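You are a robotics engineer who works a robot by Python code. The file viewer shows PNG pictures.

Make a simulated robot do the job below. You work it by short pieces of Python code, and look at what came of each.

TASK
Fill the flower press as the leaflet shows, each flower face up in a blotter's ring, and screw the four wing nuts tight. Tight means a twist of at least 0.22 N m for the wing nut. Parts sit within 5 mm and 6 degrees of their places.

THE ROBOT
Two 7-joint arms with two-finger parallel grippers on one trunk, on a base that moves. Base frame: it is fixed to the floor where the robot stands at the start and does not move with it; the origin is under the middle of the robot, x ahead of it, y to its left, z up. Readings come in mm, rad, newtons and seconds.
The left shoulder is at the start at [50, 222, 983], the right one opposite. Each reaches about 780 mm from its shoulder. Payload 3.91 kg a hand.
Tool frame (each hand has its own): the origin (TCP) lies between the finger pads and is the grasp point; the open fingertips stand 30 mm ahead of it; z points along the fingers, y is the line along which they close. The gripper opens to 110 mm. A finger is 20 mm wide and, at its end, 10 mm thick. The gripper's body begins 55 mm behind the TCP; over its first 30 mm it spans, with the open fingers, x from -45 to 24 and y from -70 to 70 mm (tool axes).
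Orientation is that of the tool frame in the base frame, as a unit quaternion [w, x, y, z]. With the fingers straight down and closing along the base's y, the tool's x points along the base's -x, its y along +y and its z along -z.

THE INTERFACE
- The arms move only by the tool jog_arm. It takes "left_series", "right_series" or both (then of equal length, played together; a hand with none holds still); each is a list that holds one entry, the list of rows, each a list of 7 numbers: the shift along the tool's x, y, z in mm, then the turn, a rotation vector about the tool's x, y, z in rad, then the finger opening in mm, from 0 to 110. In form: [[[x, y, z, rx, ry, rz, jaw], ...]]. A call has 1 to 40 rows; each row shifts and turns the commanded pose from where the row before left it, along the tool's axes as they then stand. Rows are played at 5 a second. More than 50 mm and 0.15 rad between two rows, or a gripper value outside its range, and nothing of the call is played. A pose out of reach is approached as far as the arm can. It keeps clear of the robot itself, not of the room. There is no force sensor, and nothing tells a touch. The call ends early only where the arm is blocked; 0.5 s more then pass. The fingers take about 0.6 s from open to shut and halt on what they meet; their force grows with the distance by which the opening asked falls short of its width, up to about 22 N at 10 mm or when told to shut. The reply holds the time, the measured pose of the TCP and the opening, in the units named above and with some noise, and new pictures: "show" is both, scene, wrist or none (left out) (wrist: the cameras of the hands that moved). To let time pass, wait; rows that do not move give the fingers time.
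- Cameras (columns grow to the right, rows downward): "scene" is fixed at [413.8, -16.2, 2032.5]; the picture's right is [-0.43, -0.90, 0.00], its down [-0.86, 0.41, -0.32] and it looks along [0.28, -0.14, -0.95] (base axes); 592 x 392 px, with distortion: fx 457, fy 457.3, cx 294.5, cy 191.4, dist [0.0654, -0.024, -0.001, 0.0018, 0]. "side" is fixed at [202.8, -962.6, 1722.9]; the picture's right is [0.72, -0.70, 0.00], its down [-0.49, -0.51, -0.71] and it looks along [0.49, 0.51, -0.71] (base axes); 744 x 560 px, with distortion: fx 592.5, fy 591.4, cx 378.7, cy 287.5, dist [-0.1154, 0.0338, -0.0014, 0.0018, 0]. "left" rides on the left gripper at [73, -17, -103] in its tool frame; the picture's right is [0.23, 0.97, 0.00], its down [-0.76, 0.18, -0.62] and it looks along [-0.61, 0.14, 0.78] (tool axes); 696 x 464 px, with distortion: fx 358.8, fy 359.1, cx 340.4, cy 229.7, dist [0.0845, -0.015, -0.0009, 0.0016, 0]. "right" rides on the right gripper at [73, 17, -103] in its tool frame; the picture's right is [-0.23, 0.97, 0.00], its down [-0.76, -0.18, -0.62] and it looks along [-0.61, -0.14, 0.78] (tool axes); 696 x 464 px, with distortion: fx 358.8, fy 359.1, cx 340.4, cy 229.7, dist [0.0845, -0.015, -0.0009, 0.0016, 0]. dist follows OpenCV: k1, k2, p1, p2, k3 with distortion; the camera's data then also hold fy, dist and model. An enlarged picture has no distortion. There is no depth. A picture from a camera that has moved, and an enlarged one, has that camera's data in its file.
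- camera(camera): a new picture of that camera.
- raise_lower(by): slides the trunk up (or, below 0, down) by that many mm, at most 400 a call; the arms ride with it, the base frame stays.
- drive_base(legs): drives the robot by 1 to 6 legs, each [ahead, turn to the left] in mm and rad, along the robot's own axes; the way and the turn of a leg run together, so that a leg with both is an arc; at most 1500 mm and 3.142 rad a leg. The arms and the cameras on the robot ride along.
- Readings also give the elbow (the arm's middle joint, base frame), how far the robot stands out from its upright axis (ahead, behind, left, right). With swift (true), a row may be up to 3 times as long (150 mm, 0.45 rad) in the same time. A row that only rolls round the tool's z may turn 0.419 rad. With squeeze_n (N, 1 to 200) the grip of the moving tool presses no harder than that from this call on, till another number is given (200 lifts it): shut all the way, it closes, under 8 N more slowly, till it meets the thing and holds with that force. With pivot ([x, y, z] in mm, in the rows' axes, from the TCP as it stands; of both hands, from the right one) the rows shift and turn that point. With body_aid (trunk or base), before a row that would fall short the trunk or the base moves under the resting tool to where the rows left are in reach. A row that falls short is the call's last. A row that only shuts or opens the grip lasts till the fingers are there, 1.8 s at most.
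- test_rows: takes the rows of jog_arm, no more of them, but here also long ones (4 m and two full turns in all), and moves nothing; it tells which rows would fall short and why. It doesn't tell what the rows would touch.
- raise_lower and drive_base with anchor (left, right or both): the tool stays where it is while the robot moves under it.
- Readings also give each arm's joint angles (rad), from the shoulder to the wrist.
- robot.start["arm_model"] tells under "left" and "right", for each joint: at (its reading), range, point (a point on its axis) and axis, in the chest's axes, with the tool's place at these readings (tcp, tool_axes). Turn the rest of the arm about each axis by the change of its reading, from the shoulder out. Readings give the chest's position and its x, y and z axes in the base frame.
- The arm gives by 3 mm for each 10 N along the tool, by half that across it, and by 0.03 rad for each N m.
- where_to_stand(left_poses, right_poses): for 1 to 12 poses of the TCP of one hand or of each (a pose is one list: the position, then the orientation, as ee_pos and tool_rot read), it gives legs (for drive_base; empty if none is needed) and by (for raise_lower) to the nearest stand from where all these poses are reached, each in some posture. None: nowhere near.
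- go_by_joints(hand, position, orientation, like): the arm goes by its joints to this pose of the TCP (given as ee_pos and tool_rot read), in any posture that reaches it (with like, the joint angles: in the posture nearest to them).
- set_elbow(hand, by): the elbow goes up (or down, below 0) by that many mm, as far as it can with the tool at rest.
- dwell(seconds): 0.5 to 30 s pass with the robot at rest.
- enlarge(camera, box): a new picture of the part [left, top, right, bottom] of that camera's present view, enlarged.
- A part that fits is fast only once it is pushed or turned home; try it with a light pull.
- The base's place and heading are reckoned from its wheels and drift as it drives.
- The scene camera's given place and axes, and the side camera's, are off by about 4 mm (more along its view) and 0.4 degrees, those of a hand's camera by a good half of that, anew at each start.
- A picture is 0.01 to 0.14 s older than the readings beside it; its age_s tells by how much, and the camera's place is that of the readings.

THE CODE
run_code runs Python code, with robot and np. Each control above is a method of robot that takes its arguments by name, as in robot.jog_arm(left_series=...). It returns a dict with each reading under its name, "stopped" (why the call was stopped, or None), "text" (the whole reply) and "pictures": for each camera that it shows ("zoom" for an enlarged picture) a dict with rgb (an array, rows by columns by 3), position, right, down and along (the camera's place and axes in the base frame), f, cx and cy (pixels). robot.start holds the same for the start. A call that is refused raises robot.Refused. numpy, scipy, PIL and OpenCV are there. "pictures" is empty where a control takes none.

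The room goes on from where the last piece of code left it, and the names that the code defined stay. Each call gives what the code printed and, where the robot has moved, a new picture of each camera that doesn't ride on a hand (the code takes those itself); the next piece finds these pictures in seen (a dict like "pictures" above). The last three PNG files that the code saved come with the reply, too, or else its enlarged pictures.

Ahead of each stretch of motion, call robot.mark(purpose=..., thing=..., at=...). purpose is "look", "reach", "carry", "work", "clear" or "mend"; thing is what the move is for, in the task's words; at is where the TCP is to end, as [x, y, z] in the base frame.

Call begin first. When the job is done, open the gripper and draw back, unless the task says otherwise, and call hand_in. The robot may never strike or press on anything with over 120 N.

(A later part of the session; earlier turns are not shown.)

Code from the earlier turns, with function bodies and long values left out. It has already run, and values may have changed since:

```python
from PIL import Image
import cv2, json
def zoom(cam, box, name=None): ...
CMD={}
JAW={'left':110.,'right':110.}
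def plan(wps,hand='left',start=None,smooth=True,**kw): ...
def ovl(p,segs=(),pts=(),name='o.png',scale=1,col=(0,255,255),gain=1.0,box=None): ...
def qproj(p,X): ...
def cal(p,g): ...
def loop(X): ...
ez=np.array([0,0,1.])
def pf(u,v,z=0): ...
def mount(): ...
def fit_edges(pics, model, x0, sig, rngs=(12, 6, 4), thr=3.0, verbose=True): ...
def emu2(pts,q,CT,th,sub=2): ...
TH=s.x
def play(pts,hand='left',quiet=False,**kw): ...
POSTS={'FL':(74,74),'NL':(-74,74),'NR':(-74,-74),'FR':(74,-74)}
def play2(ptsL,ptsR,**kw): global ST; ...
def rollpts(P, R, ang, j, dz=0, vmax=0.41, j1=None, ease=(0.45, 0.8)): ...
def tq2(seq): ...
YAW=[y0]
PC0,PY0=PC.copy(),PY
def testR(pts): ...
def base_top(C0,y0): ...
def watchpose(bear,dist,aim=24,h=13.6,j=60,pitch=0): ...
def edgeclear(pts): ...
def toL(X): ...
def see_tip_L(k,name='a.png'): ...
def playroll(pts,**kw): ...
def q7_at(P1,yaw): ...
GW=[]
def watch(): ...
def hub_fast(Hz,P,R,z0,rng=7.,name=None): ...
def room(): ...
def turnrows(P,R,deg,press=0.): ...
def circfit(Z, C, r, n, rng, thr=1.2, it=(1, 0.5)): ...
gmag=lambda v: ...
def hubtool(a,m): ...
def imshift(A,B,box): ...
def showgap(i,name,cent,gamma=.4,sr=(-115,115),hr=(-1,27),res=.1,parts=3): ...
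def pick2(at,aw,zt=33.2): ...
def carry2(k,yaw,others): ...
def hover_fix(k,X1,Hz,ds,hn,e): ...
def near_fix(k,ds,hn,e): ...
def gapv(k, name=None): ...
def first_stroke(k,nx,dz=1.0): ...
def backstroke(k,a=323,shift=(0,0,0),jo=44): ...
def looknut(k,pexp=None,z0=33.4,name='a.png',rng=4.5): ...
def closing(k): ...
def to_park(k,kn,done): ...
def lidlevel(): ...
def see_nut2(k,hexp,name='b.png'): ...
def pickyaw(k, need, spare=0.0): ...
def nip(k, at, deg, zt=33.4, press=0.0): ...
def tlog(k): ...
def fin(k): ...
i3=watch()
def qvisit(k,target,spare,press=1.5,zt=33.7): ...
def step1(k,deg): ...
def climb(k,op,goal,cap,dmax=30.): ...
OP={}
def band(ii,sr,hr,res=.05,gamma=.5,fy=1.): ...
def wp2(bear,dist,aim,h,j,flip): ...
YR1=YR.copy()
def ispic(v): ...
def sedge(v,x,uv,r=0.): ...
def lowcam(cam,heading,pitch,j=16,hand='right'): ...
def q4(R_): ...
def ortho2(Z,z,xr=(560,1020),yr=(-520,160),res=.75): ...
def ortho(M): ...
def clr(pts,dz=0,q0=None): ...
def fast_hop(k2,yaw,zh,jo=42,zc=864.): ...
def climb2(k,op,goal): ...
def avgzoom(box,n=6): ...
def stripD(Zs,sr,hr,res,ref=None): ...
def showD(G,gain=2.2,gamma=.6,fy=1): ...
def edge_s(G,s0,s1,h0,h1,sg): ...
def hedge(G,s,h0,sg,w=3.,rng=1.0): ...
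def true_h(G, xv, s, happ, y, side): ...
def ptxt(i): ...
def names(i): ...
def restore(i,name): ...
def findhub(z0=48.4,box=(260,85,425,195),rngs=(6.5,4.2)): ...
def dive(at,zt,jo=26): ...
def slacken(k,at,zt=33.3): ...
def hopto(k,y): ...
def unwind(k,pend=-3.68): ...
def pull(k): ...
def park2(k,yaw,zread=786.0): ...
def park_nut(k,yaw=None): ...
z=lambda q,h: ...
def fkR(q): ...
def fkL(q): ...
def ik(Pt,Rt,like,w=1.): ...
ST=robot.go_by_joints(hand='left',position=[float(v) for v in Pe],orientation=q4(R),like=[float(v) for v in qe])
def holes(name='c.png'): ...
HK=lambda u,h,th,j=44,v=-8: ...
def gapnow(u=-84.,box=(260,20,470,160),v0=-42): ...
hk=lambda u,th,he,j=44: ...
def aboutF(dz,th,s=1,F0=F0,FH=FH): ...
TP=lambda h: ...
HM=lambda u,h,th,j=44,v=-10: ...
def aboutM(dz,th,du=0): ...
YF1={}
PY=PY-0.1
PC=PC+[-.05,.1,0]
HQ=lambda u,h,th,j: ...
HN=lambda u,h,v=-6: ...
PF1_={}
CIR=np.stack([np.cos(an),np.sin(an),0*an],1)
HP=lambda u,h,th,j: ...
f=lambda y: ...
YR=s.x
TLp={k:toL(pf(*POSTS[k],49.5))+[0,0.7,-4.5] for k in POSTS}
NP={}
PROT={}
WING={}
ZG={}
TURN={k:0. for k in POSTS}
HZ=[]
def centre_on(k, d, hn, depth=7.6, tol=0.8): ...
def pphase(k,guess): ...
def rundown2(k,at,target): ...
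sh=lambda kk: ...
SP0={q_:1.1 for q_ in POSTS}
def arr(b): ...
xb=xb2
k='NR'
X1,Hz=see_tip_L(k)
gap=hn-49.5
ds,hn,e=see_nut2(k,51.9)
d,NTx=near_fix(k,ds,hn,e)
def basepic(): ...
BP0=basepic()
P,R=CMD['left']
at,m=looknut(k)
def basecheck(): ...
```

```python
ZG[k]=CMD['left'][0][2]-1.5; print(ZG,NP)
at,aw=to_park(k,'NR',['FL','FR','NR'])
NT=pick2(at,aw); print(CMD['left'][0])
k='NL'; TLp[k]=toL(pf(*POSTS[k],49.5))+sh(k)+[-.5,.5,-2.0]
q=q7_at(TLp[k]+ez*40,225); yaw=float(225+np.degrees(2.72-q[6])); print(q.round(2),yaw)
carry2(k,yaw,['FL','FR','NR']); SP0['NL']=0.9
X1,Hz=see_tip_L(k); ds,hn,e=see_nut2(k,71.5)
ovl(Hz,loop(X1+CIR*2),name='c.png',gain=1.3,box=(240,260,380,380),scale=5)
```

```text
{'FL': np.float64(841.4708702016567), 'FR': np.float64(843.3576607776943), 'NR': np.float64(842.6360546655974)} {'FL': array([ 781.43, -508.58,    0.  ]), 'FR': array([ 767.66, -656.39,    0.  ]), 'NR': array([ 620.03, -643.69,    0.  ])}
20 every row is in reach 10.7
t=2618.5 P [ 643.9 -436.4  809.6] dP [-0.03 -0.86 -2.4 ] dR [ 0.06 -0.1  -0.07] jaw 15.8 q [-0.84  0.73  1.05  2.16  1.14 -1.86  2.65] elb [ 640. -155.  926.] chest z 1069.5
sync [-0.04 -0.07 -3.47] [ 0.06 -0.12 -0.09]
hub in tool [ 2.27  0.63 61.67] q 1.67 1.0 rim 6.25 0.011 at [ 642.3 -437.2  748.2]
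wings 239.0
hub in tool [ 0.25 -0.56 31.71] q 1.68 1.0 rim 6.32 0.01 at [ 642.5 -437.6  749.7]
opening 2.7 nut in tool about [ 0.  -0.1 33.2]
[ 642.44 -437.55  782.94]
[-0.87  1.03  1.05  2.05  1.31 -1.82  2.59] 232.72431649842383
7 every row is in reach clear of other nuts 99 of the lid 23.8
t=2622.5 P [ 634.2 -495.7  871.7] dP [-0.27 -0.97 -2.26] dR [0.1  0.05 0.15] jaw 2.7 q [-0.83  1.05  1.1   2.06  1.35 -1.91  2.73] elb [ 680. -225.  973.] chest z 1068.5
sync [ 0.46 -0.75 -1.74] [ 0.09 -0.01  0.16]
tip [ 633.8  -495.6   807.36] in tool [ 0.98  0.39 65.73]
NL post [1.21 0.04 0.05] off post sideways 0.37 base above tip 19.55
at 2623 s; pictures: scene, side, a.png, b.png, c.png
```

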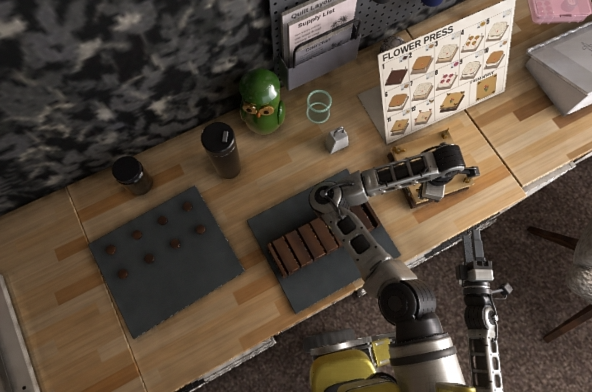

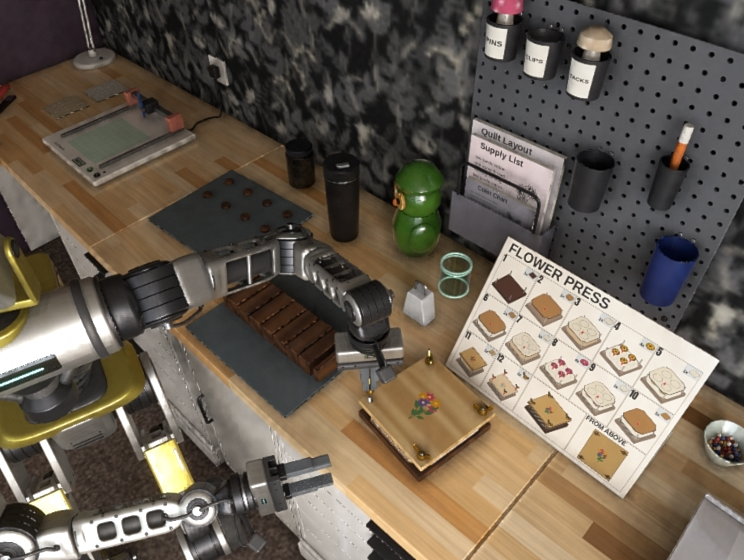

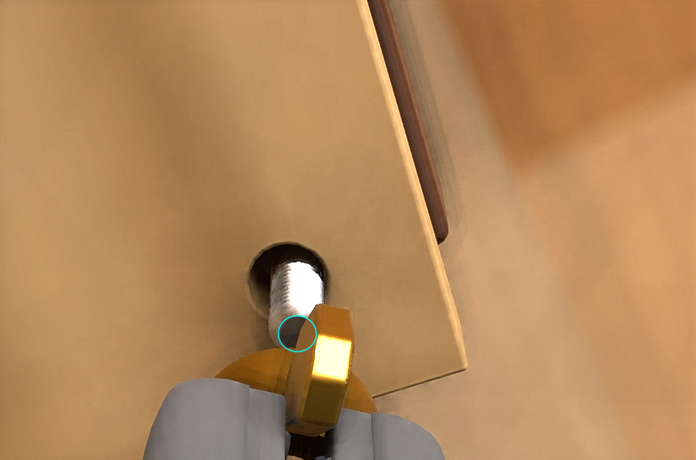

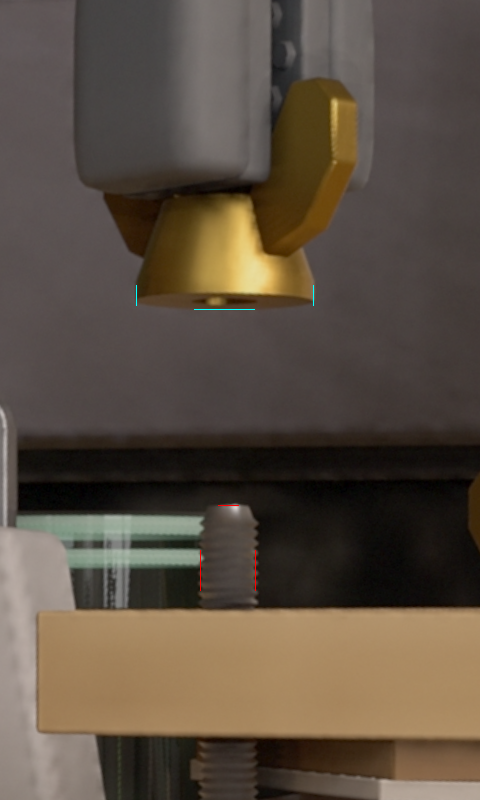

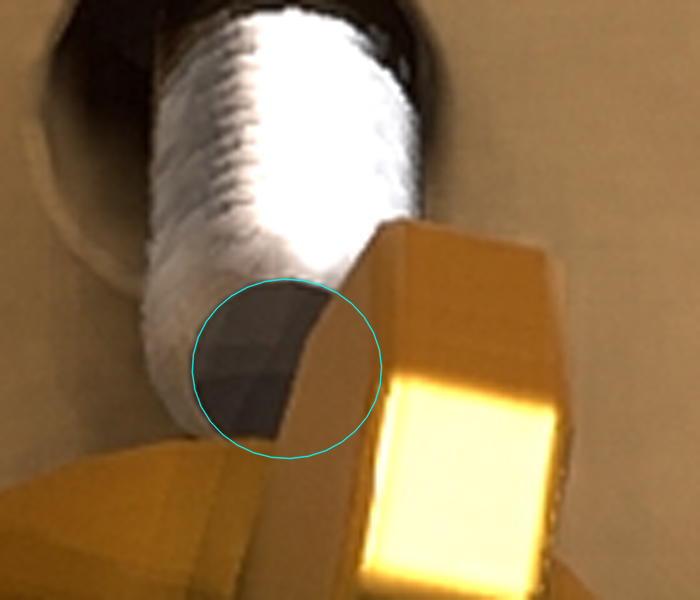

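```python
hn=70.1
d,NTx=hover_fix(k,X1,Hz,ds,hn,e); assert np.linalg.norm(d)<4
P,R=CMD['left']; gap=hn-49.5
play(plan([(P+d*.9-ez*gap*.45,R,0),(P+d-ez*(gap-2.4),R,0)],v=9,acc=4))
ds,hn,e=see_nut2(k,51.9); d,NTx=near_fix(k,ds,hn,e)
```

```text
tip in tool [ 1.64  0.25 64.2 ] move [-0.88 -0.59  0.  ] nut x in tool 0.64 edge offset [0.35 1.35 0.  ]
t=2623.6 P [ 633.7 -494.8  854. ] dP [-0.12  0.89 -0.89] dR [0.06 0.05 0.07] jaw 2.7 q [-0.83  1.03  1.05  2.06  1.31 -1.86  2.73] elb [ 678. -218.  966.] chest z 1068.5
NL post [1.05 0.04 0.05] off post sideways 0.27 base above tip 2.3
tip in tool [ 0.71 -0.6  45.9 ] move [ 0.51 -0.15  0.  ] nut x in tool 0.9
at 2624 s; pictures: scene, side, b.png, a.png
```

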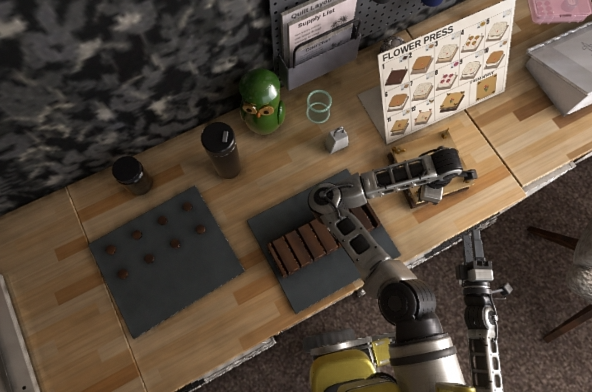

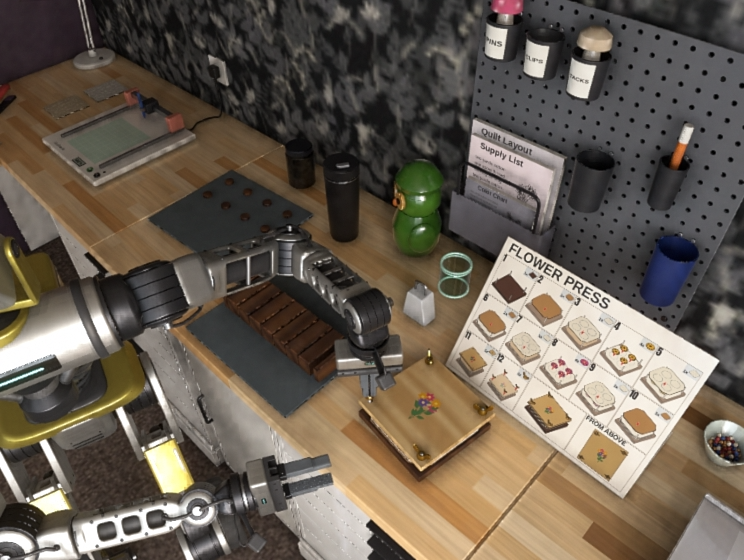

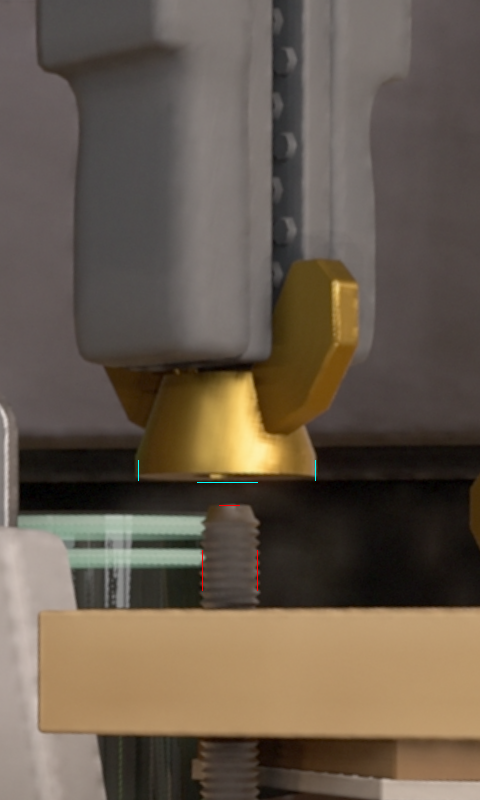

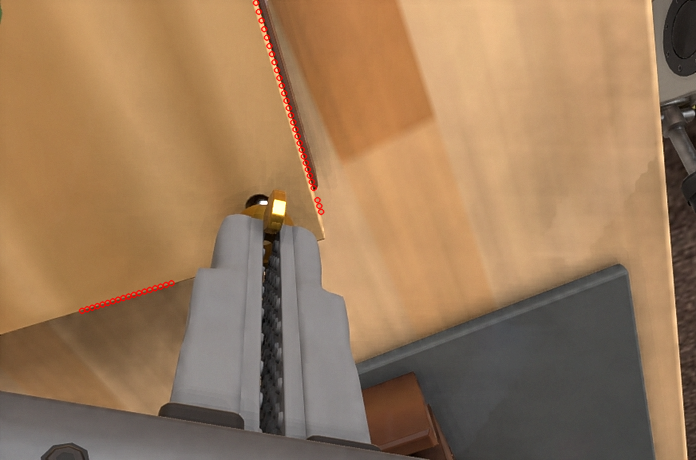

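```python
def basepic(): return zoom('side',[395,455,455,500])['rgb']
def basecheck(): s=imshift(BP0,basepic(),(215,262,420,400)); print('base shift px',s); return s
BP0=basepic(); d=np.array([.45,-.45,0]); centre_on(k,d,hn); basecheck()
first_stroke(k,0.5); gapv(k,'b.png'); basecheck()
PROT[k]=-2.8; P,R=CMD['left']
backstroke(k,shift=(NP[k]-P)*[1,1,0]+ez*.6); at,m=looknut(k); gapv(k); print('phase',(WING[k]+360*m['h'])%180, pphase(k,m['h'])); basecheck()
```

```text
t=2625.0 P [ 633.5 -495.2  845.1] dP [-0.63  0.8   0.11] dR [0.06 0.05 0.07] jaw 2.7 q [-0.84  1.02  1.03  2.05  1.3  -1.83  2.72] elb [ 681. -220.  966.] chest z 1068.6
NL edges [(46.9, 5), (45.37, 2), (42.94, 22), (38.9, 52)]
base shift px (np.int64(-1), np.int64(-1), 0.95)
t=2628.6 P [ 631.7 -495.1  843.6] dP [-2.07  0.87 -0.39] dR [ 0.06 -0.4   0.18] jaw 2.7 q [-0.93  1.05  1.07  2.06  1.32 -1.77 -2.8 ] elb [ 681. -214.  984.] chest z 1068.8
turned 317.47591428198916
NL edges [(46.01, 3), (45.25, 2), (42.07, 23), (38.92, 48)]
base shift px (np.int64(-1), np.int64(-1), 0.95)
2632.9 NL hub [-0.5 -1.2 32.5] 1.56 tip out -2.782 0.002 [6.29, 2.01] [0.011, 0.02] wings -85.6 exp -84.8 q7 2.791
NL edges [(46.24, 3), (45.44, 3), (42.32, 23), (39.15, 52)]
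phase 172.84730812062435 -2.881575855890623
base shift px (np.int64(-1), np.int64(-1), 0.95)
at 2633 s; pictures: scene, side, c.png, b.png, a.png
```

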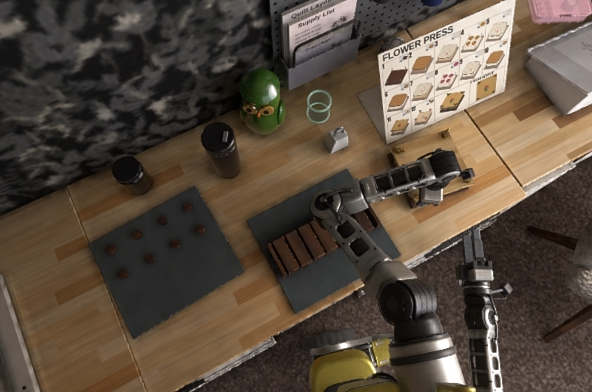

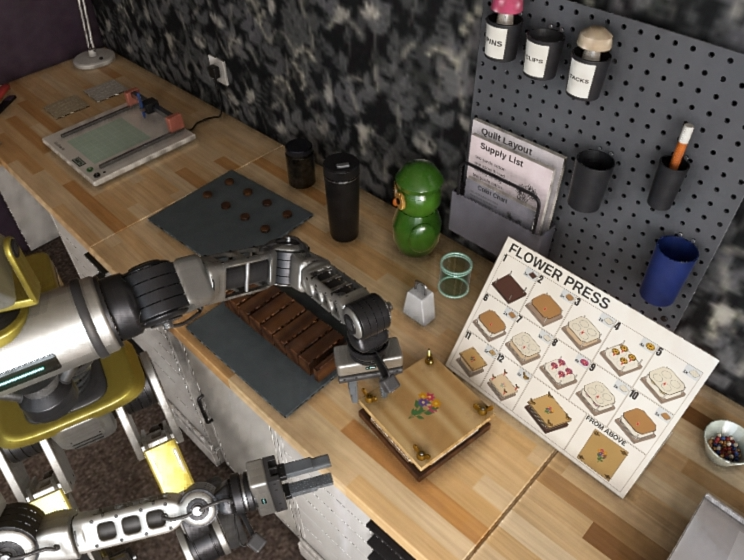

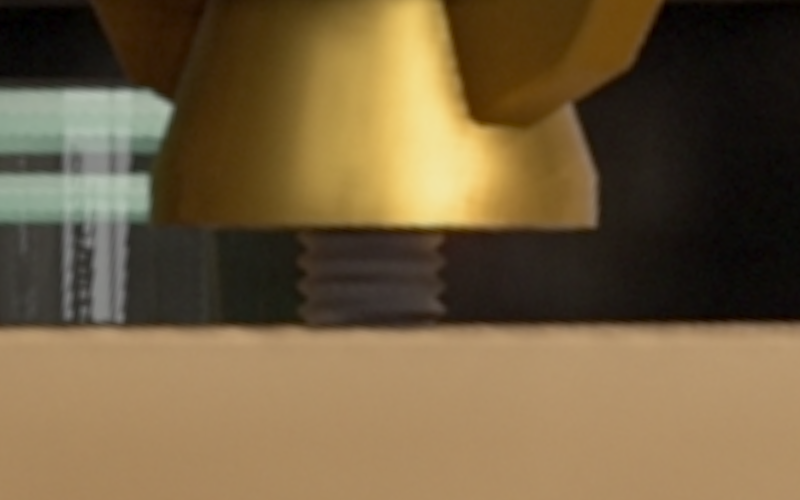

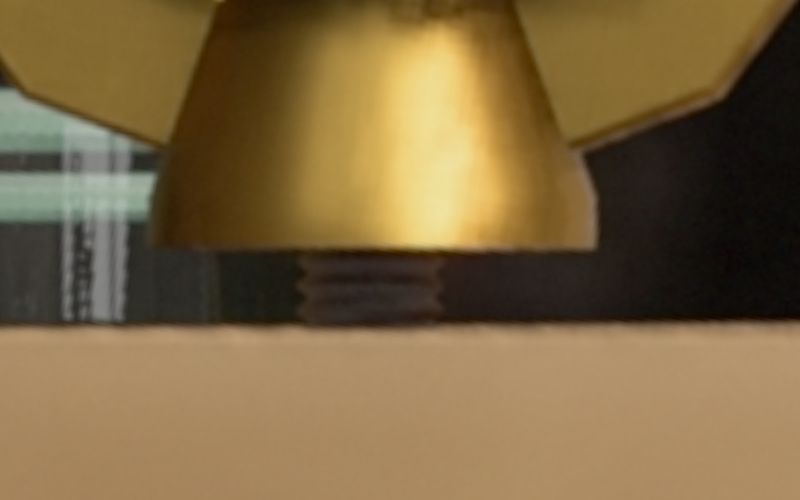

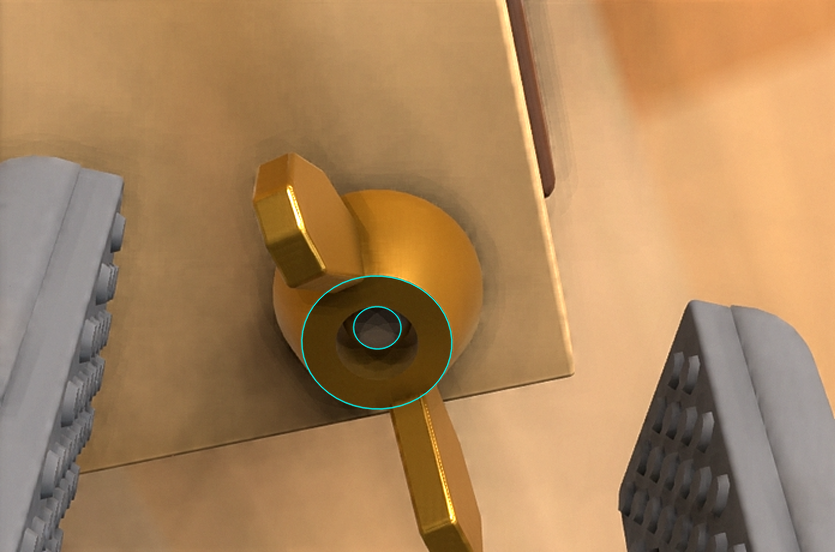

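```python
PROT[k]=pphase(k,m['h']); print(PROT)
robot.mark(purpose='mend',thing='wing nut',at=[float(v) for v in CMD['left'][0]-ez*3])
rundown2(k,at,0.118); gapv(k,'b.png'); basecheck(); print(PROT,WING,YAW)
```

```text
{'FL': 0.39999999999999997, 'FR': 0.7, 'NR': 0.6098564936208398, 'NL': -2.881575855890623}
   2637.1 NL turned 36 + 323 tip out -1.89 opening 2.6 dP [-1.4  2.1 -2.6] q7 -2.808
2641.2 NL hub [ 0.4 -0.2 31.5] 1.72 tip out -1.894 0.011 [6.34, 2.06] [0.011, 0.009] wings -85.6 exp -84.4 q7 2.808
   by phase -1.882
NL edges [(45.71, 3), (44.45, 3), (41.29, 20), (39.12, 48)]
   2645.4 NL turned 36 + 323 tip out -0.89 opening 2.8 dP [-1.7  1.6 -2.5] q7 -2.798
2649.5 NL hub [ 0.2 -0.6 32.8] 1.83 tip out -0.858 0.011 [6.28, 2.06] [0.011, 0.007] wings -85.4 exp -84.4 q7 2.806
   by phase -0.882
NL edges [(44.11, 3), (41.13, 4), (40.19, 16), (38.99, 51)]
   2653.5 NL turned 36 + 323 tip out 0.11 opening 2.6 dP [-1.6  2.1 -4.3] q7 -2.798
NL edges [(41.29, 3), (40.64, 4), (40.06, 3), (39.14, 52)]
base shift px (np.int64(-5), np.int64(-2), 0.94)
{'FL': 0.39999999999999997, 'FR': 0.7, 'NR': 0.6098564936208398, 'NL': 0.11495592283814426} {'FL': 50.00000000000003, 'FR': -51.0, 'NR': -84.54833770350231, 'NL': -84.38413222173193} [-84.38413222173193]
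at 2654 s; pictures: scene, side, a.png, b.png
```

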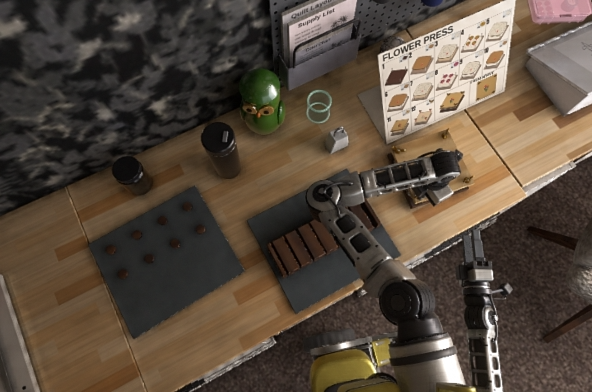

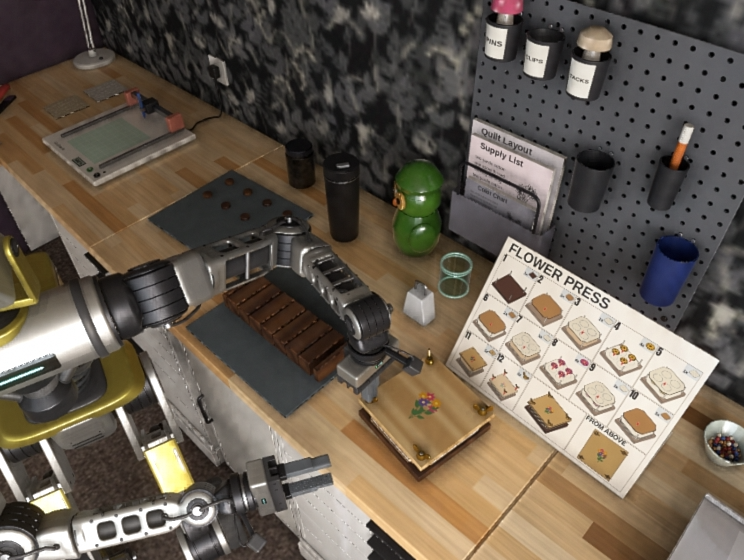

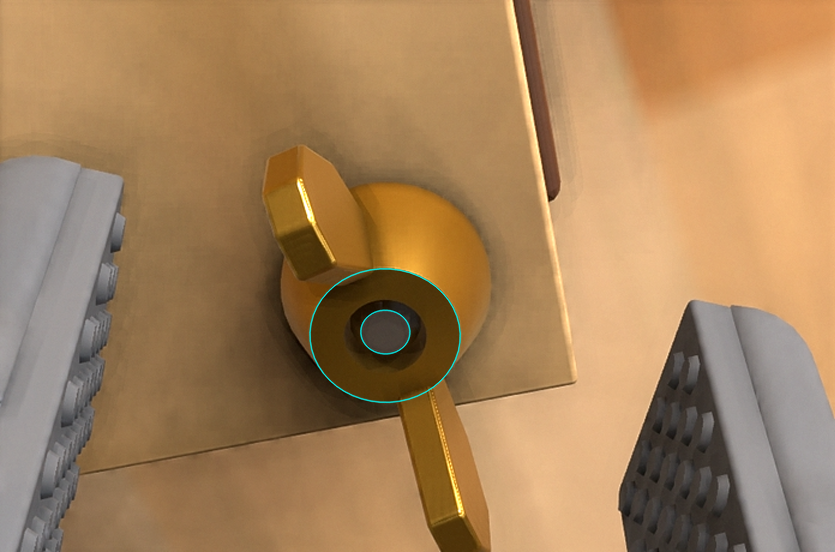

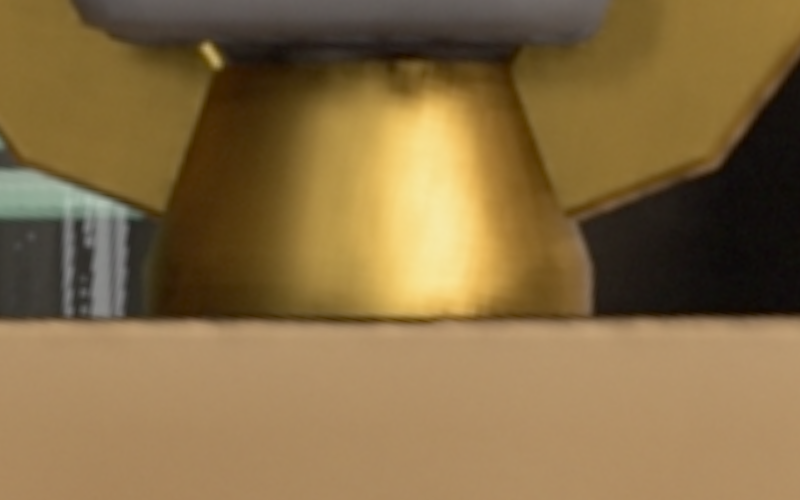

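```python
import io,contextlib
YRnow=YR.copy(); YR=YR1.copy()
ii=[14,15,16,17,18,19,20,21,22,23,24,26]
try:
    Image.fromarray(band(ii,(-15,45),(2,8.5),res=.05)).save('a.png')
finally: YR=YRnow.copy()
print([round(GW[i][0],1) for i in ii])
```

```text
[1887.3, 1887.3, 1896.7, 1899.7, 1899.7, 1911.1, 1920.2, 1932.7, 1946.9, 1959.7, 1965.4, 1971.3]
at 2654 s; pictures: a.png
```

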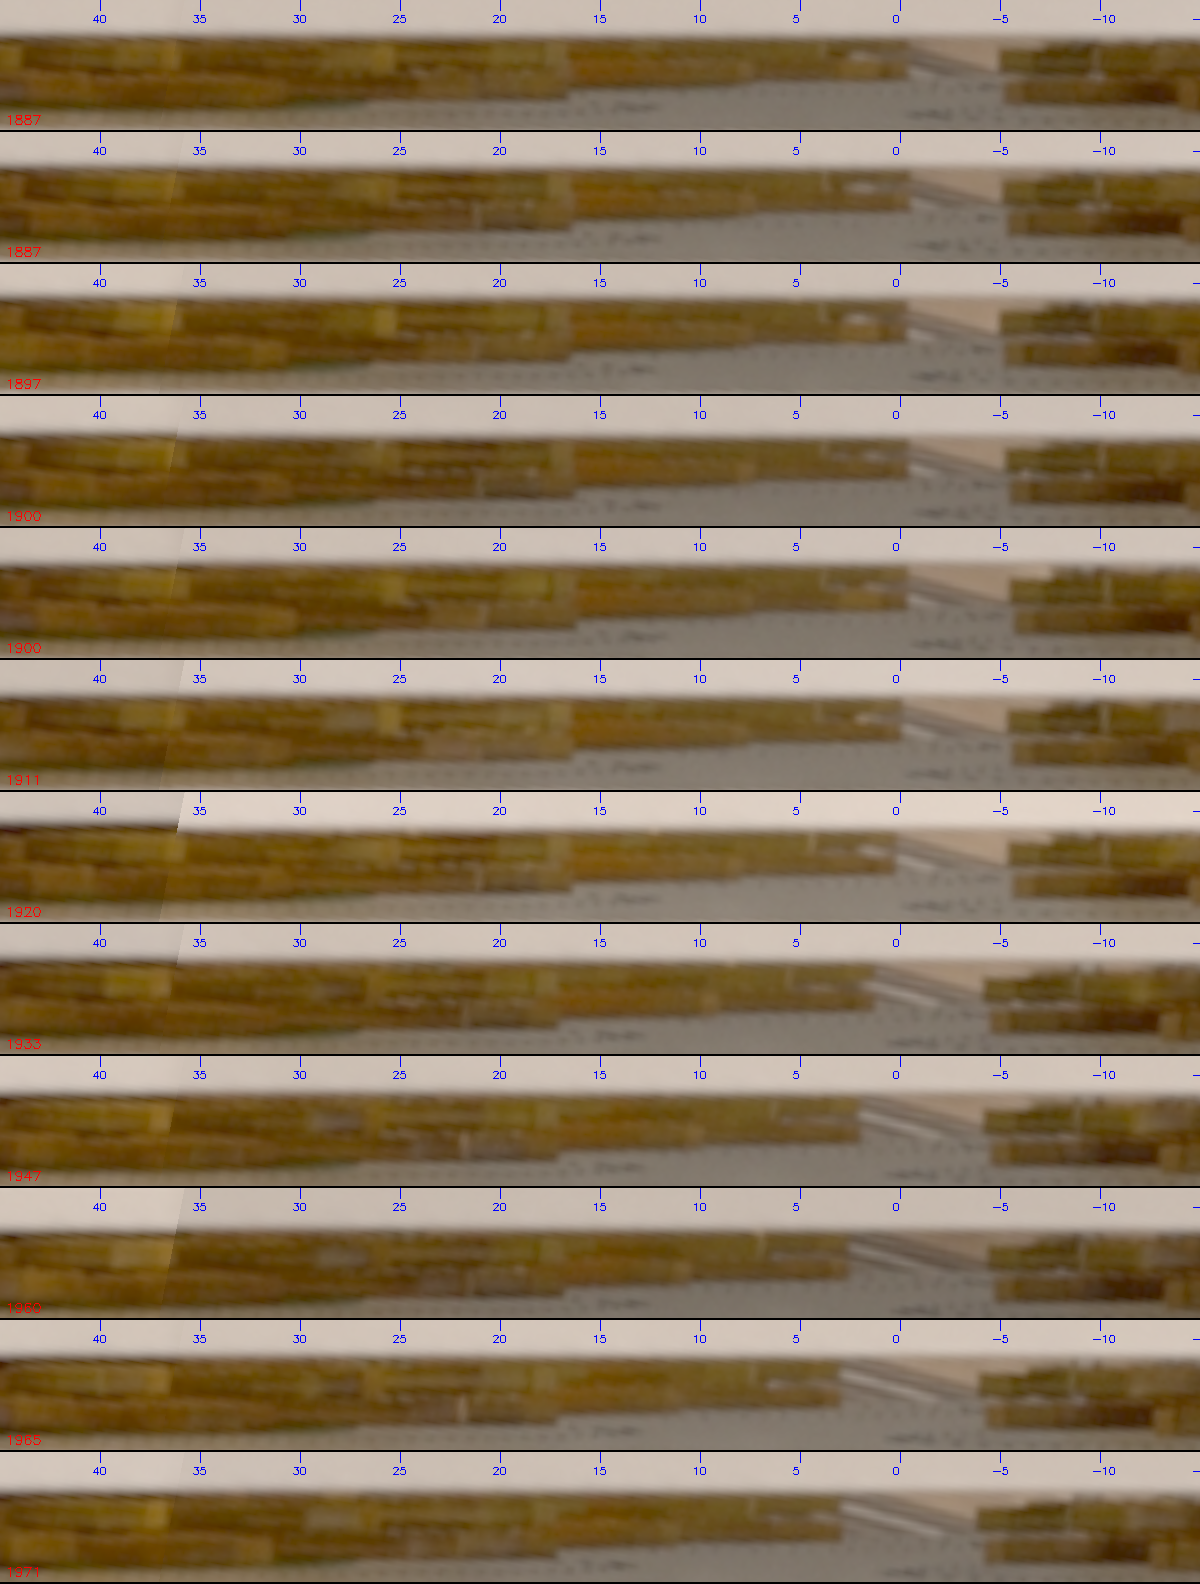

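```python
k='NL'; ZG[k]=CMD['left'][0][2]-2.0; print(ZG,NP,ST['left_joint angles'])
print([j['range'] for j in (robot.start['arm_model']['left']['joints'])] if 'joints' in robot.start['arm_model']['left'] else robot.start['arm_model']['left'].keys())
sv=(CMD['left'],YAW[0],JAW['left'])
def simhop(k2,y):
    pts=fast_hop(k2,y,ZG[k2]+15); Pg=pts[-1][0]-ez*15; CMD['left']=(Pg,pts[-1][1]); YAW[0]=y; JAW['left']=3; return pts+[(Pg,pts[-1][1],34)]
def simroll(deg):
    P,R=CMD['left']; pts=turnrows(P,R,deg); CMD['left']=pts[-1][:2]; YAW[0]-=deg; return pts
try:
    seq=[simhop('NR',238.5),simroll(237),simhop('FR',271.),simroll(186),simhop('FL',230.),simroll(277),simhop('FR',97.),simroll(78)]
    CMD['left'],YAW[0],JAW['left']=sv; direct=[simhop('NR',1.5),simhop('FR',271.)]
finally: CMD['left'],YAW[0],JAW['left']=sv
print([len(s) for s in seq]); print(tq2(seq[0]+seq[1]),'|',tq2(direct[0]+direct[1]+seq[3][3::4]))
allp=sum(seq,[]); o=emu2(allp,ST['left_joint angles'],(np.array(ST['chest position']),ortho(np.array(ST['chest axes']).T)),TH); n=0
for s in seq:
    n+=len(s); q_,E,W_,e_=o[n-1]; print(allp[n-1][0].round(),q_.round(2),E.round(),round(e_,1),'max err',round(max(x[3] for x in o[n-len(s):n]),1))
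import time
for e_ in HZ[-4:]:
    t_,k_,Z_,P_,R_,z0_=e_[:6]; t0=time.time(); a,q1,q2=hub_fast(Z_,P_,R_,z0_,rng=6.5); t1=time.time(); C1,r1,e1=circfit(Z_,P_+R_@a,6.2,gmag,.7,it=(1,.5,.3)); t2=time.time(); print(round(t1-t0,2),round(t2-t1,2),hubtool(R_.T@(C1-P_),{'r':[r1]}).round(1),round(e1,3))
```

```text
{'FL': np.float64(841.4708702016567), 'FR': np.float64(843.3576607776943), 'NR': np.float64(842.6360546655974), 'NL': np.float64(843.3854161937894)} {'FL': array([ 781.43, -508.58,    0.  ]), 'FR': array([ 767.66, -656.39,    0.  ]), 'NR': array([ 620.03, -643.69,    0.  ]), 'NL': array([ 635.14, -497.38,    0.  ])} [-0.951, 1.049, 1.065, 2.053, 1.326, -1.749, -2.798]
dict_keys(['at', 'range', 'point', 'axis', 'slides', 'tcp', 'tool_axes'])
[18, 11, 16, 9, 11, 13, 11, 4]
every row is in reach | every row is in reach
[ 620. -644.  843.] [-0.72  1.72  0.48  1.53  1.69 -1.33  2.85] [ 673. -368. 1099.] 0.0 max err 0.0
[ 620. -644.  842.] [-0.72  1.72  0.47  1.53  1.7  -1.33 -1.28] [ 673. -368. 1099.] 0.0 max err 0.0
[ 768. -656.  843.] [-0.92  1.88  0.33  0.88  2.13 -1.25  2.79] [ 652. -404. 1115.] 0.0 max err 0.0
[ 768. -656.  843.] [-0.93  1.88  0.35  0.88  2.12 -1.25 -0.45] [ 653. -404. 1113.] 0.0 max err 0.0
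[ 781. -509.  841.] [ 0.19  2.06 -1.05  1.47  2.3  -0.92  1.99] [ 665. -302. 1196.] 0.0 max err 0.1
[ 781. -509.  841.] [ 0.73  1.96 -1.26  1.47  1.94 -1.14 -2.68] [ 687. -261. 1146.] 0.0 max err 0.0
[ 768. -656.  843.] [ 0.8   1.33 -0.61  0.88  1.31 -1.62 -0.19] [ 661. -388. 1025.] 0.0 max err 0.0
[ 768. -656.  843.] [ 0.81  1.33 -0.63  0.88  1.32 -1.61 -1.55] [ 661. -388. 1026.] 0.0 max err 0.0
0.04 0.04 [ 0.9  0.1 33.6] 0.014
0.03 0.03 [-0.5 -1.2 32.6] 0.011
0.03 0.03 [ 0.5 -0.2 31.4] 0.011
0.03 0.03 [ 0.2 -0.6 32.7] 0.011
at 2654 s; pictures: scene, side
```

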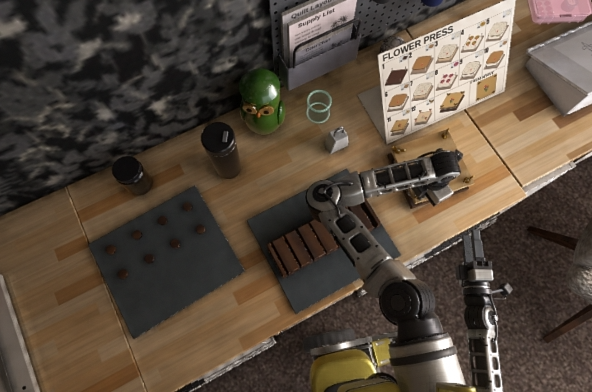

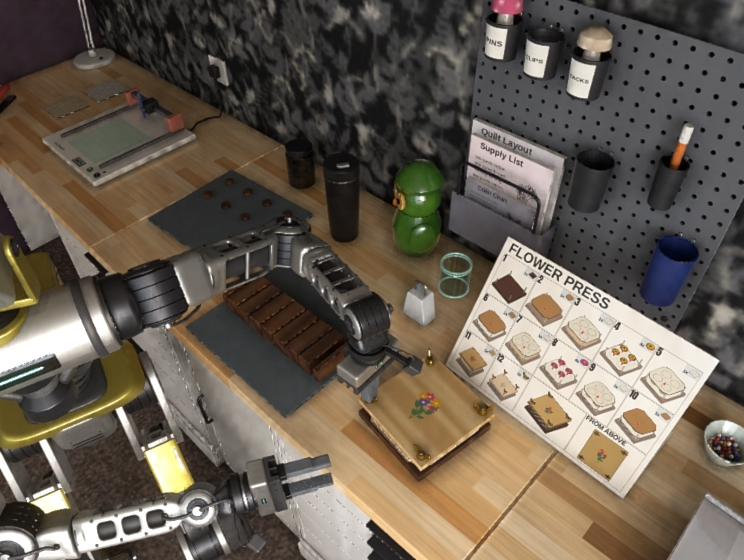

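```python
W=watchpose(7.3,390,23,15,56,0); ptsR=plan([W],hand='right',v=20,acc=10); s=testR(ptsR); print(CMD['right'][0].round(),W[0].round(),len(ptsR),s,min(edgeclear(ptsR))); assert 'every' in s and min(edgeclear(ptsR))>15
P,R=CMD['left']; ro=rollpts(P,R,-np.radians(323),44); n=len(ro); ptsL=[(P,R,44)]+[(p+ez*1.0*(i+1)/n,r,j) for i,(p,r,j) in enumerate(ro)]
robot.mark(purpose='mend',thing='wing nut',at=[float(v) for v in P])
ptsR=[(*CMD['right'],JAW['right'])]*2+ptsR
try: play2(ptsL,ptsR)
except robot.Refused as ex: print(ex); play2(ptsL,ptsR,swift=True)
YAW[0]+=323
at,m=looknut(k,PROT[k],name='b.png')
GB=[(300,5,450,105),(308,85,458,185),(318,165,468,265)]; SC={}
cent={**{'y'+k_:(YF1[k_],(11.5,4)) for k_ in YF1},**{'p'+k_:(PF1_[k_],(23.5,15.7)) for k_ in PF1_}}; print(cent)
i0=watch(); G=showgap(i0,'a.png',cent)
```

```text
[ 457. -549.  819.] [ 430. -588.  790.] 4 every row is in reach 36.9
left 2657.8 [ 633.4 -495.1  842.3] [-1.33  1.82 -4.09] [-0.04  0.    0.12] 44.2 [-0.75, 0.986, 0.981, 2.053, 1.251, -1.876, 2.806]
right 2657.8 [ 428.7 -586.8  790.3] [-0.82  0.81  0.1 ] [ 0.18  0.03 -0.11] 55.6 [0.75, -0.293, -1.415, 0.864, -0.295, 0.393, -0.592]
2657.8 NL hub [-0.7 -0.6 34.7] 1.81 tip out 0.164 0.016 [6.19, 2.03] [0.011, 0.014] wings -85.5 exp -84.4 q7 2.806
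{'yFL': (array([38.07, 34.47]), (11.5, 4)), 'yFR': (array([ 36.78, -35.14]), (11.5, 4)), 'yNR': (array([-33.78, -33.25]), (11.5, 4)), 'yNL': (array([-33.57,  35.65]), (11.5, 4)), 'pFL': (array([36.87, 34.41]), (23.5, 15.7)), 'pFR': (array([ 35.36, -36.6 ]), (23.5, 15.7)), 'pNR': (array([-34.98, -35.2 ]), (23.5, 15.7)), 'pNL': (array([-36.23,  36.48]), (23.5, 15.7))}
{'yFL': [43.7, 1.8], 'yFR': [-17.8, -61.5], 'yNR': [-2.0, -54.0], 'yNL': [70.2, 20.2], 'pFL': [44.0, 2.0], 'pFR': [-18.9, -62.8], 'pNR': [-3.8, -56.1], 'pNL': [72.2, 21.8]}
at 2658 s; pictures: scene, side, b.png, a.png
```

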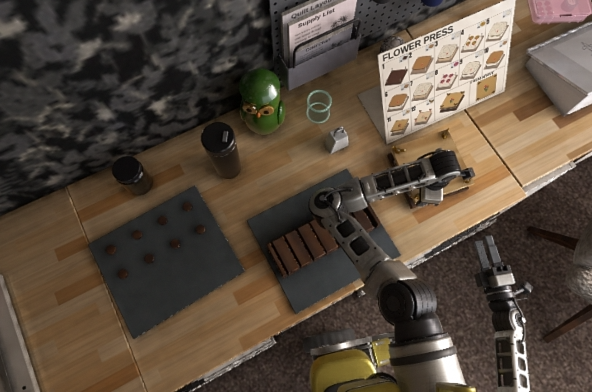

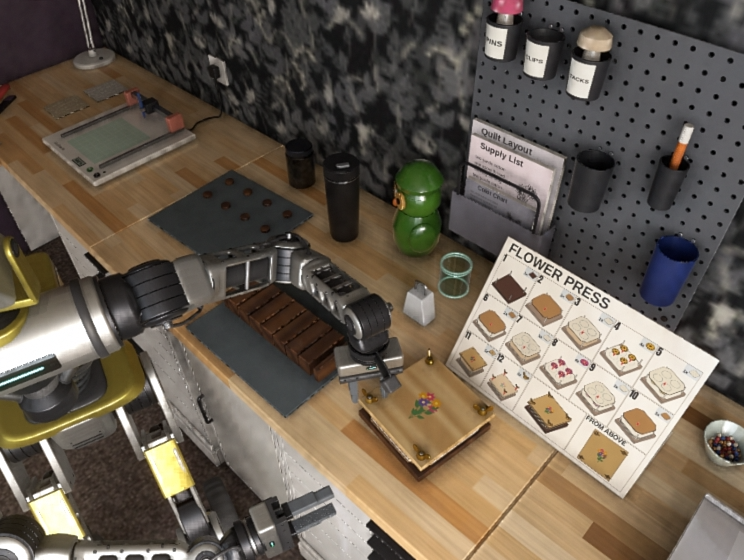

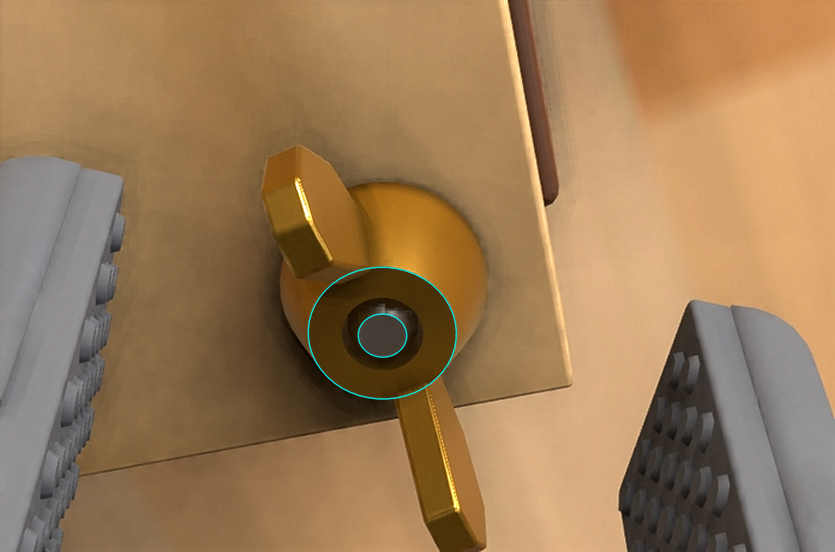

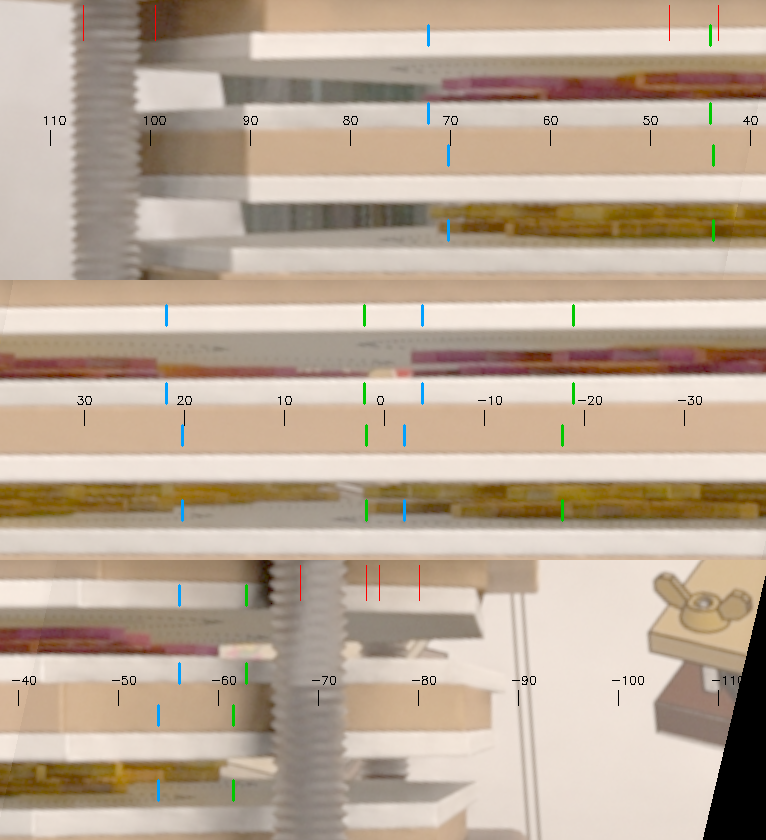

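```python
def visit(k_,y,target,zt=33.7):
    global k; k=k_
    hopto(k,float(y)); at=findhub(); P,R=CMD['left']; t_,_=mount(); z=48.4+.75*np.clip(at[2]-48.4,-3.5,3.5); at=t_+(at-t_)*(z-t_[2])/(at[2]-t_[2]); NP[k]=(P+R@at)*[1,1,0]
    pre=closing(k); assert -18<pre<40,pre
    pts,Pg,R=dive(at,zt,34 if abs(pre)>15 else 26); dg=float(min((target-PROT[k])*360-pre,room()-3)); assert dg>3
    ZG[k]=Pg[2]-(dg+pre)/360
    playroll(pts+[(Pg,R,3)]+turnrows(Pg,R,dg,1.2 if dg<110 else 0),quiet=True); YAW[0]-=dg; TURN[k]+=dg+pre; PROT[k]+=(dg+pre)/360; WING[k]=YAW[0]; return tlog(k)
def again(k_,deg,goal,spare=70):
    y,pre,lack=pickyaw(k_,deg,spare); op=visit(k_,y,PROT[k_]+(deg+max(pre,0)*0)/360 if pre<deg-4 else PROT[k_]+(pre+5)/360); OP[k_]=climb(k_,op,goal,PROT[k_]+.25,22.)
i1=watch(); OP={}; TL=[]; T0=ST['time_s']; print(PROT,WING,closing('NL'))
k='NL'; robot.mark(purpose='mend',thing='wing nut',at=[float(v) for v in CMD['left'][0]-ez*1.5])
op=nip(k,at,364.,zt=34.0); fin(k)
op=visit('NR',238.5,1.385); fin('NR')
op=visit('FR',271.,1.26); OP['FR']=climb('FR',op,9.7,1.47,22.)
op=visit('FL',230.,1.05); OP['FL']=climb('FL',op,9.7,1.3,22.)
again('FR',32.,9.7); i2=watch()
again('NR',24.,9.5); again('NL',22.,9.5); i3=watch()
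print({q:round(float(v),2) for q,v in PROT.items()},{q:round(float(v)) for q,v in WING.items()},OP)
Image.fromarray(band([i0,i2,i3],(-8,78),(1.5,23),res=.07)).save('a.png'); Image.fromarray(band([i0,i2,i3],(-78,8),(1.5,23),res=.07)).save('b.png')
```

```text
{'FL': 0.39999999999999997, 'FR': 0.7, 'NR': 0.6098564936208398, 'NL': 0.11495592283814426} {'FL': 50.00000000000003, 'FR': -51.0, 'NR': -84.54833770350231, 'NL': -85.52004391051007} 35.86408831122185
2661.8 NL p 1.114 opening 5.3 lag 0.34 dP [-1.7  1.1 -3.5] q7 -2.812
   2665.9 NR yaw 238 hub [-0.1 -0.8 46.9] 1.93 0.014 dP [-2.4  1.8 -4.2] q7 2.864
2670.3 NR p 1.385 opening 5.0 lag 0.05 dP [-0.4  0.5 -3.3] q7 -1.37
   2674.0 FR yaw 271 hub [ 3.  -0.1 47.4] 1.95 0.011 dP [-1.3  2.8 -4.4] q7 2.852
2677.9 FR p 1.26 opening 3.0 lag 0.01 dP [-0.5  1.1 -4.3] q7 -0.04
2678.8 FR p 1.321 opening 3.9 lag 0.23 dP [-0.8  1.2 -4.3] q7 -0.419
2679.9 FR p 1.382 opening 8.3 lag 0.2 dP [-1.1  1.5 -4.9] q7 -0.808
2680.8 FR p 1.416 opening 12.8 lag 0.89 dP [-1.1  1.8 -4.9] q7 -1.007
   2684.0 FL yaw 230 hub [ 0.  -5.4 45.6] 1.91 0.011 dP [-3.7  1.1 -4.1] q7 2.143
2687.9 FL p 1.05 opening 12.8 lag 1.14 dP [ 0.2  0.8 -3.9] q7 -1.902
   2690.6 FR yaw 76 hub [-0.1 -2.7 47.4] 1.95 0.013 dP [-1.2 -0.2 -4.9] q7 -0.562
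2692.8 FR p 1.435 opening 14.6 lag 1.15 dP [-2.4 -0.1 -3.7] q7 -1.098
   2695.5 NR yaw 1 hub [ 5.3 -4.1 46.3] 1.12 0.053 dP [-1.4  2.1 -5.7] q7 -1.279
Traceback (most recent call last):
  File "code744", line 17, in <module>
    again('NR',24.,9.5); again('NL',22.,9.5); i3=watch()
    ~~~~~^^^^^^^^^^^^^^
  File "code744", line 9, in again
    y,pre,lack=pickyaw(k_,deg,spare); op=visit(k_,y,PROT[k_]+(deg+max(pre,0)*0)/360 if pre<deg-4 else PROT[k_]+(pre+5)/360); OP[k_]=climb(k_,op,goal,PROT[k_]+.25,22.)
                                         ~~~~~^^^^^^^^^^^^^^^^^^^^^^^^^^^^^^^^^^^^^^^^^^^^^^^^^^^^^^^^^^^^^^^^^^^^^^^^^^^^^
  File "code744", line 3, in visit
    hopto(k,float(y)); at=findhub(); P,R=CMD['left']; t_,_=mount(); z=48.4+.75*np.clip(at[2]-48.4,-3.5,3.5); at=t_+(at-t_)*(z-t_[2])/(at[2]-t_[2]); NP[k]=(P+R@at)*[1,1,0]
                          ~~~~~~~^^
  File "code606", line 8, in findhub
    assert e1<.035 and abs(at[2]-z0)<5, 'hub not found'
           ^^^^^^^^^^^^^^^^^^^^^^^^^^^
AssertionError: hub not found
at 2696 s; pictures: scene, side, 3822_zoom.png, 3823_zoom.png, 3825_zoom.png
```

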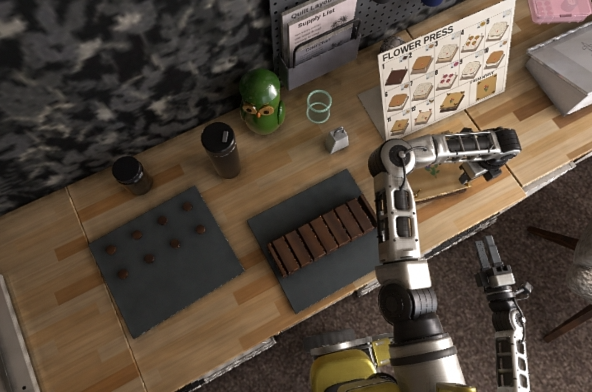

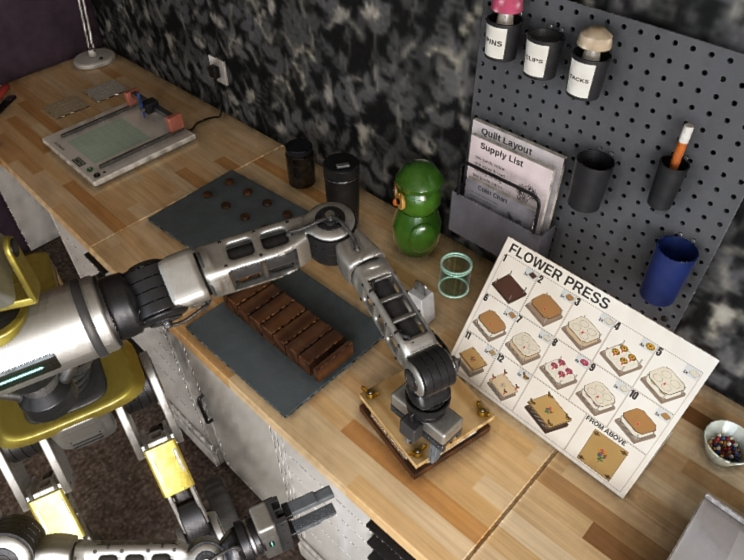

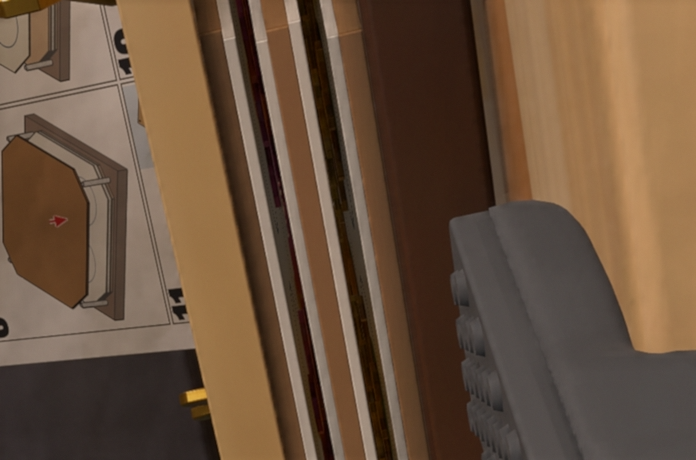

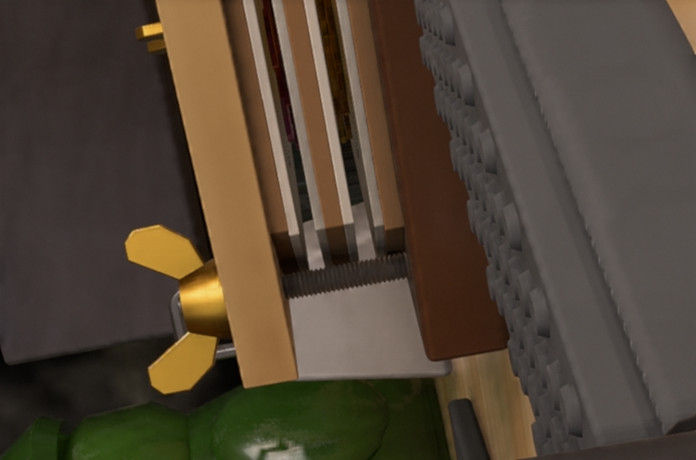

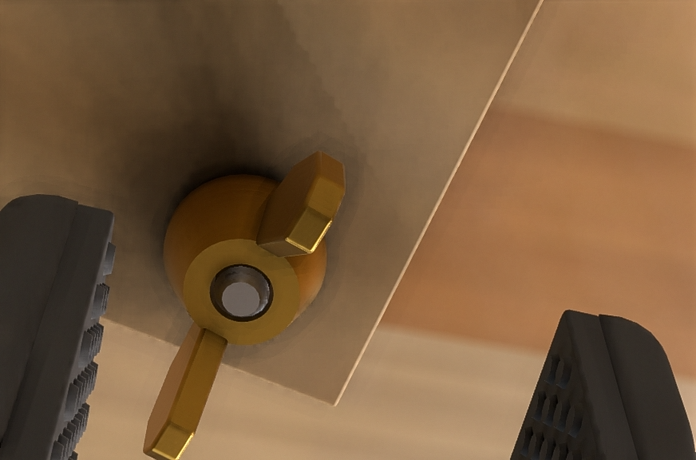

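```python
print({q:round(float(v),3) for q,v in PROT.items()}, {q:round(float(v)) for q,v in WING.items()}, OP)
S=cal(zoom('side',[345,350,505,490]),'side'); xb3=fit_edges([S],base_top(PC,PY),[-3,3,0,-3],(8,8,.01,5),rngs=(25,15,8,4,3)); print(xb,xb3,'start',PC0,PY0,PC,PY)
X_,T_=base_top(PC,PY)(xb3,S)[:2]; uv=qproj(S,X_); im=S['rgb'].copy()
for u_,v_ in uv: cv2.circle(im,(int(round(u_)),int(round(v_))),1,(0,255,255),-1)
Image.fromarray(im).save('c.png')
i3=watch()
Image.fromarray(band([i0,i2,i3],(-8,118),(1.5,23),res=.09)).save('a.png'); Image.fromarray(band([i0,i2,i3],(-100,26),(1.5,23),res=.09)).save('b.png')
```

```text
{'FL': 0.98, 'FR': 1.354, 'NR': 1.372, 'NL': 1.099} {'FL': 21, 'FR': 74, 'NR': 1, 'NL': -80} {'FR': 14.6, 'FL': 12.8}
fit [ 3.03  3.22  0.   -4.38] n [60] med 0.03
[ 1.32  0.91  0.   -0.05] [ 3.03  3.22  0.   -4.38] start [ 685.28 -595.73  758.2 ] -9.79 [ 697.45 -580.46  758.2 ] -5.606323517604913
at 2696 s; pictures: c.png, a.png, b.png
```

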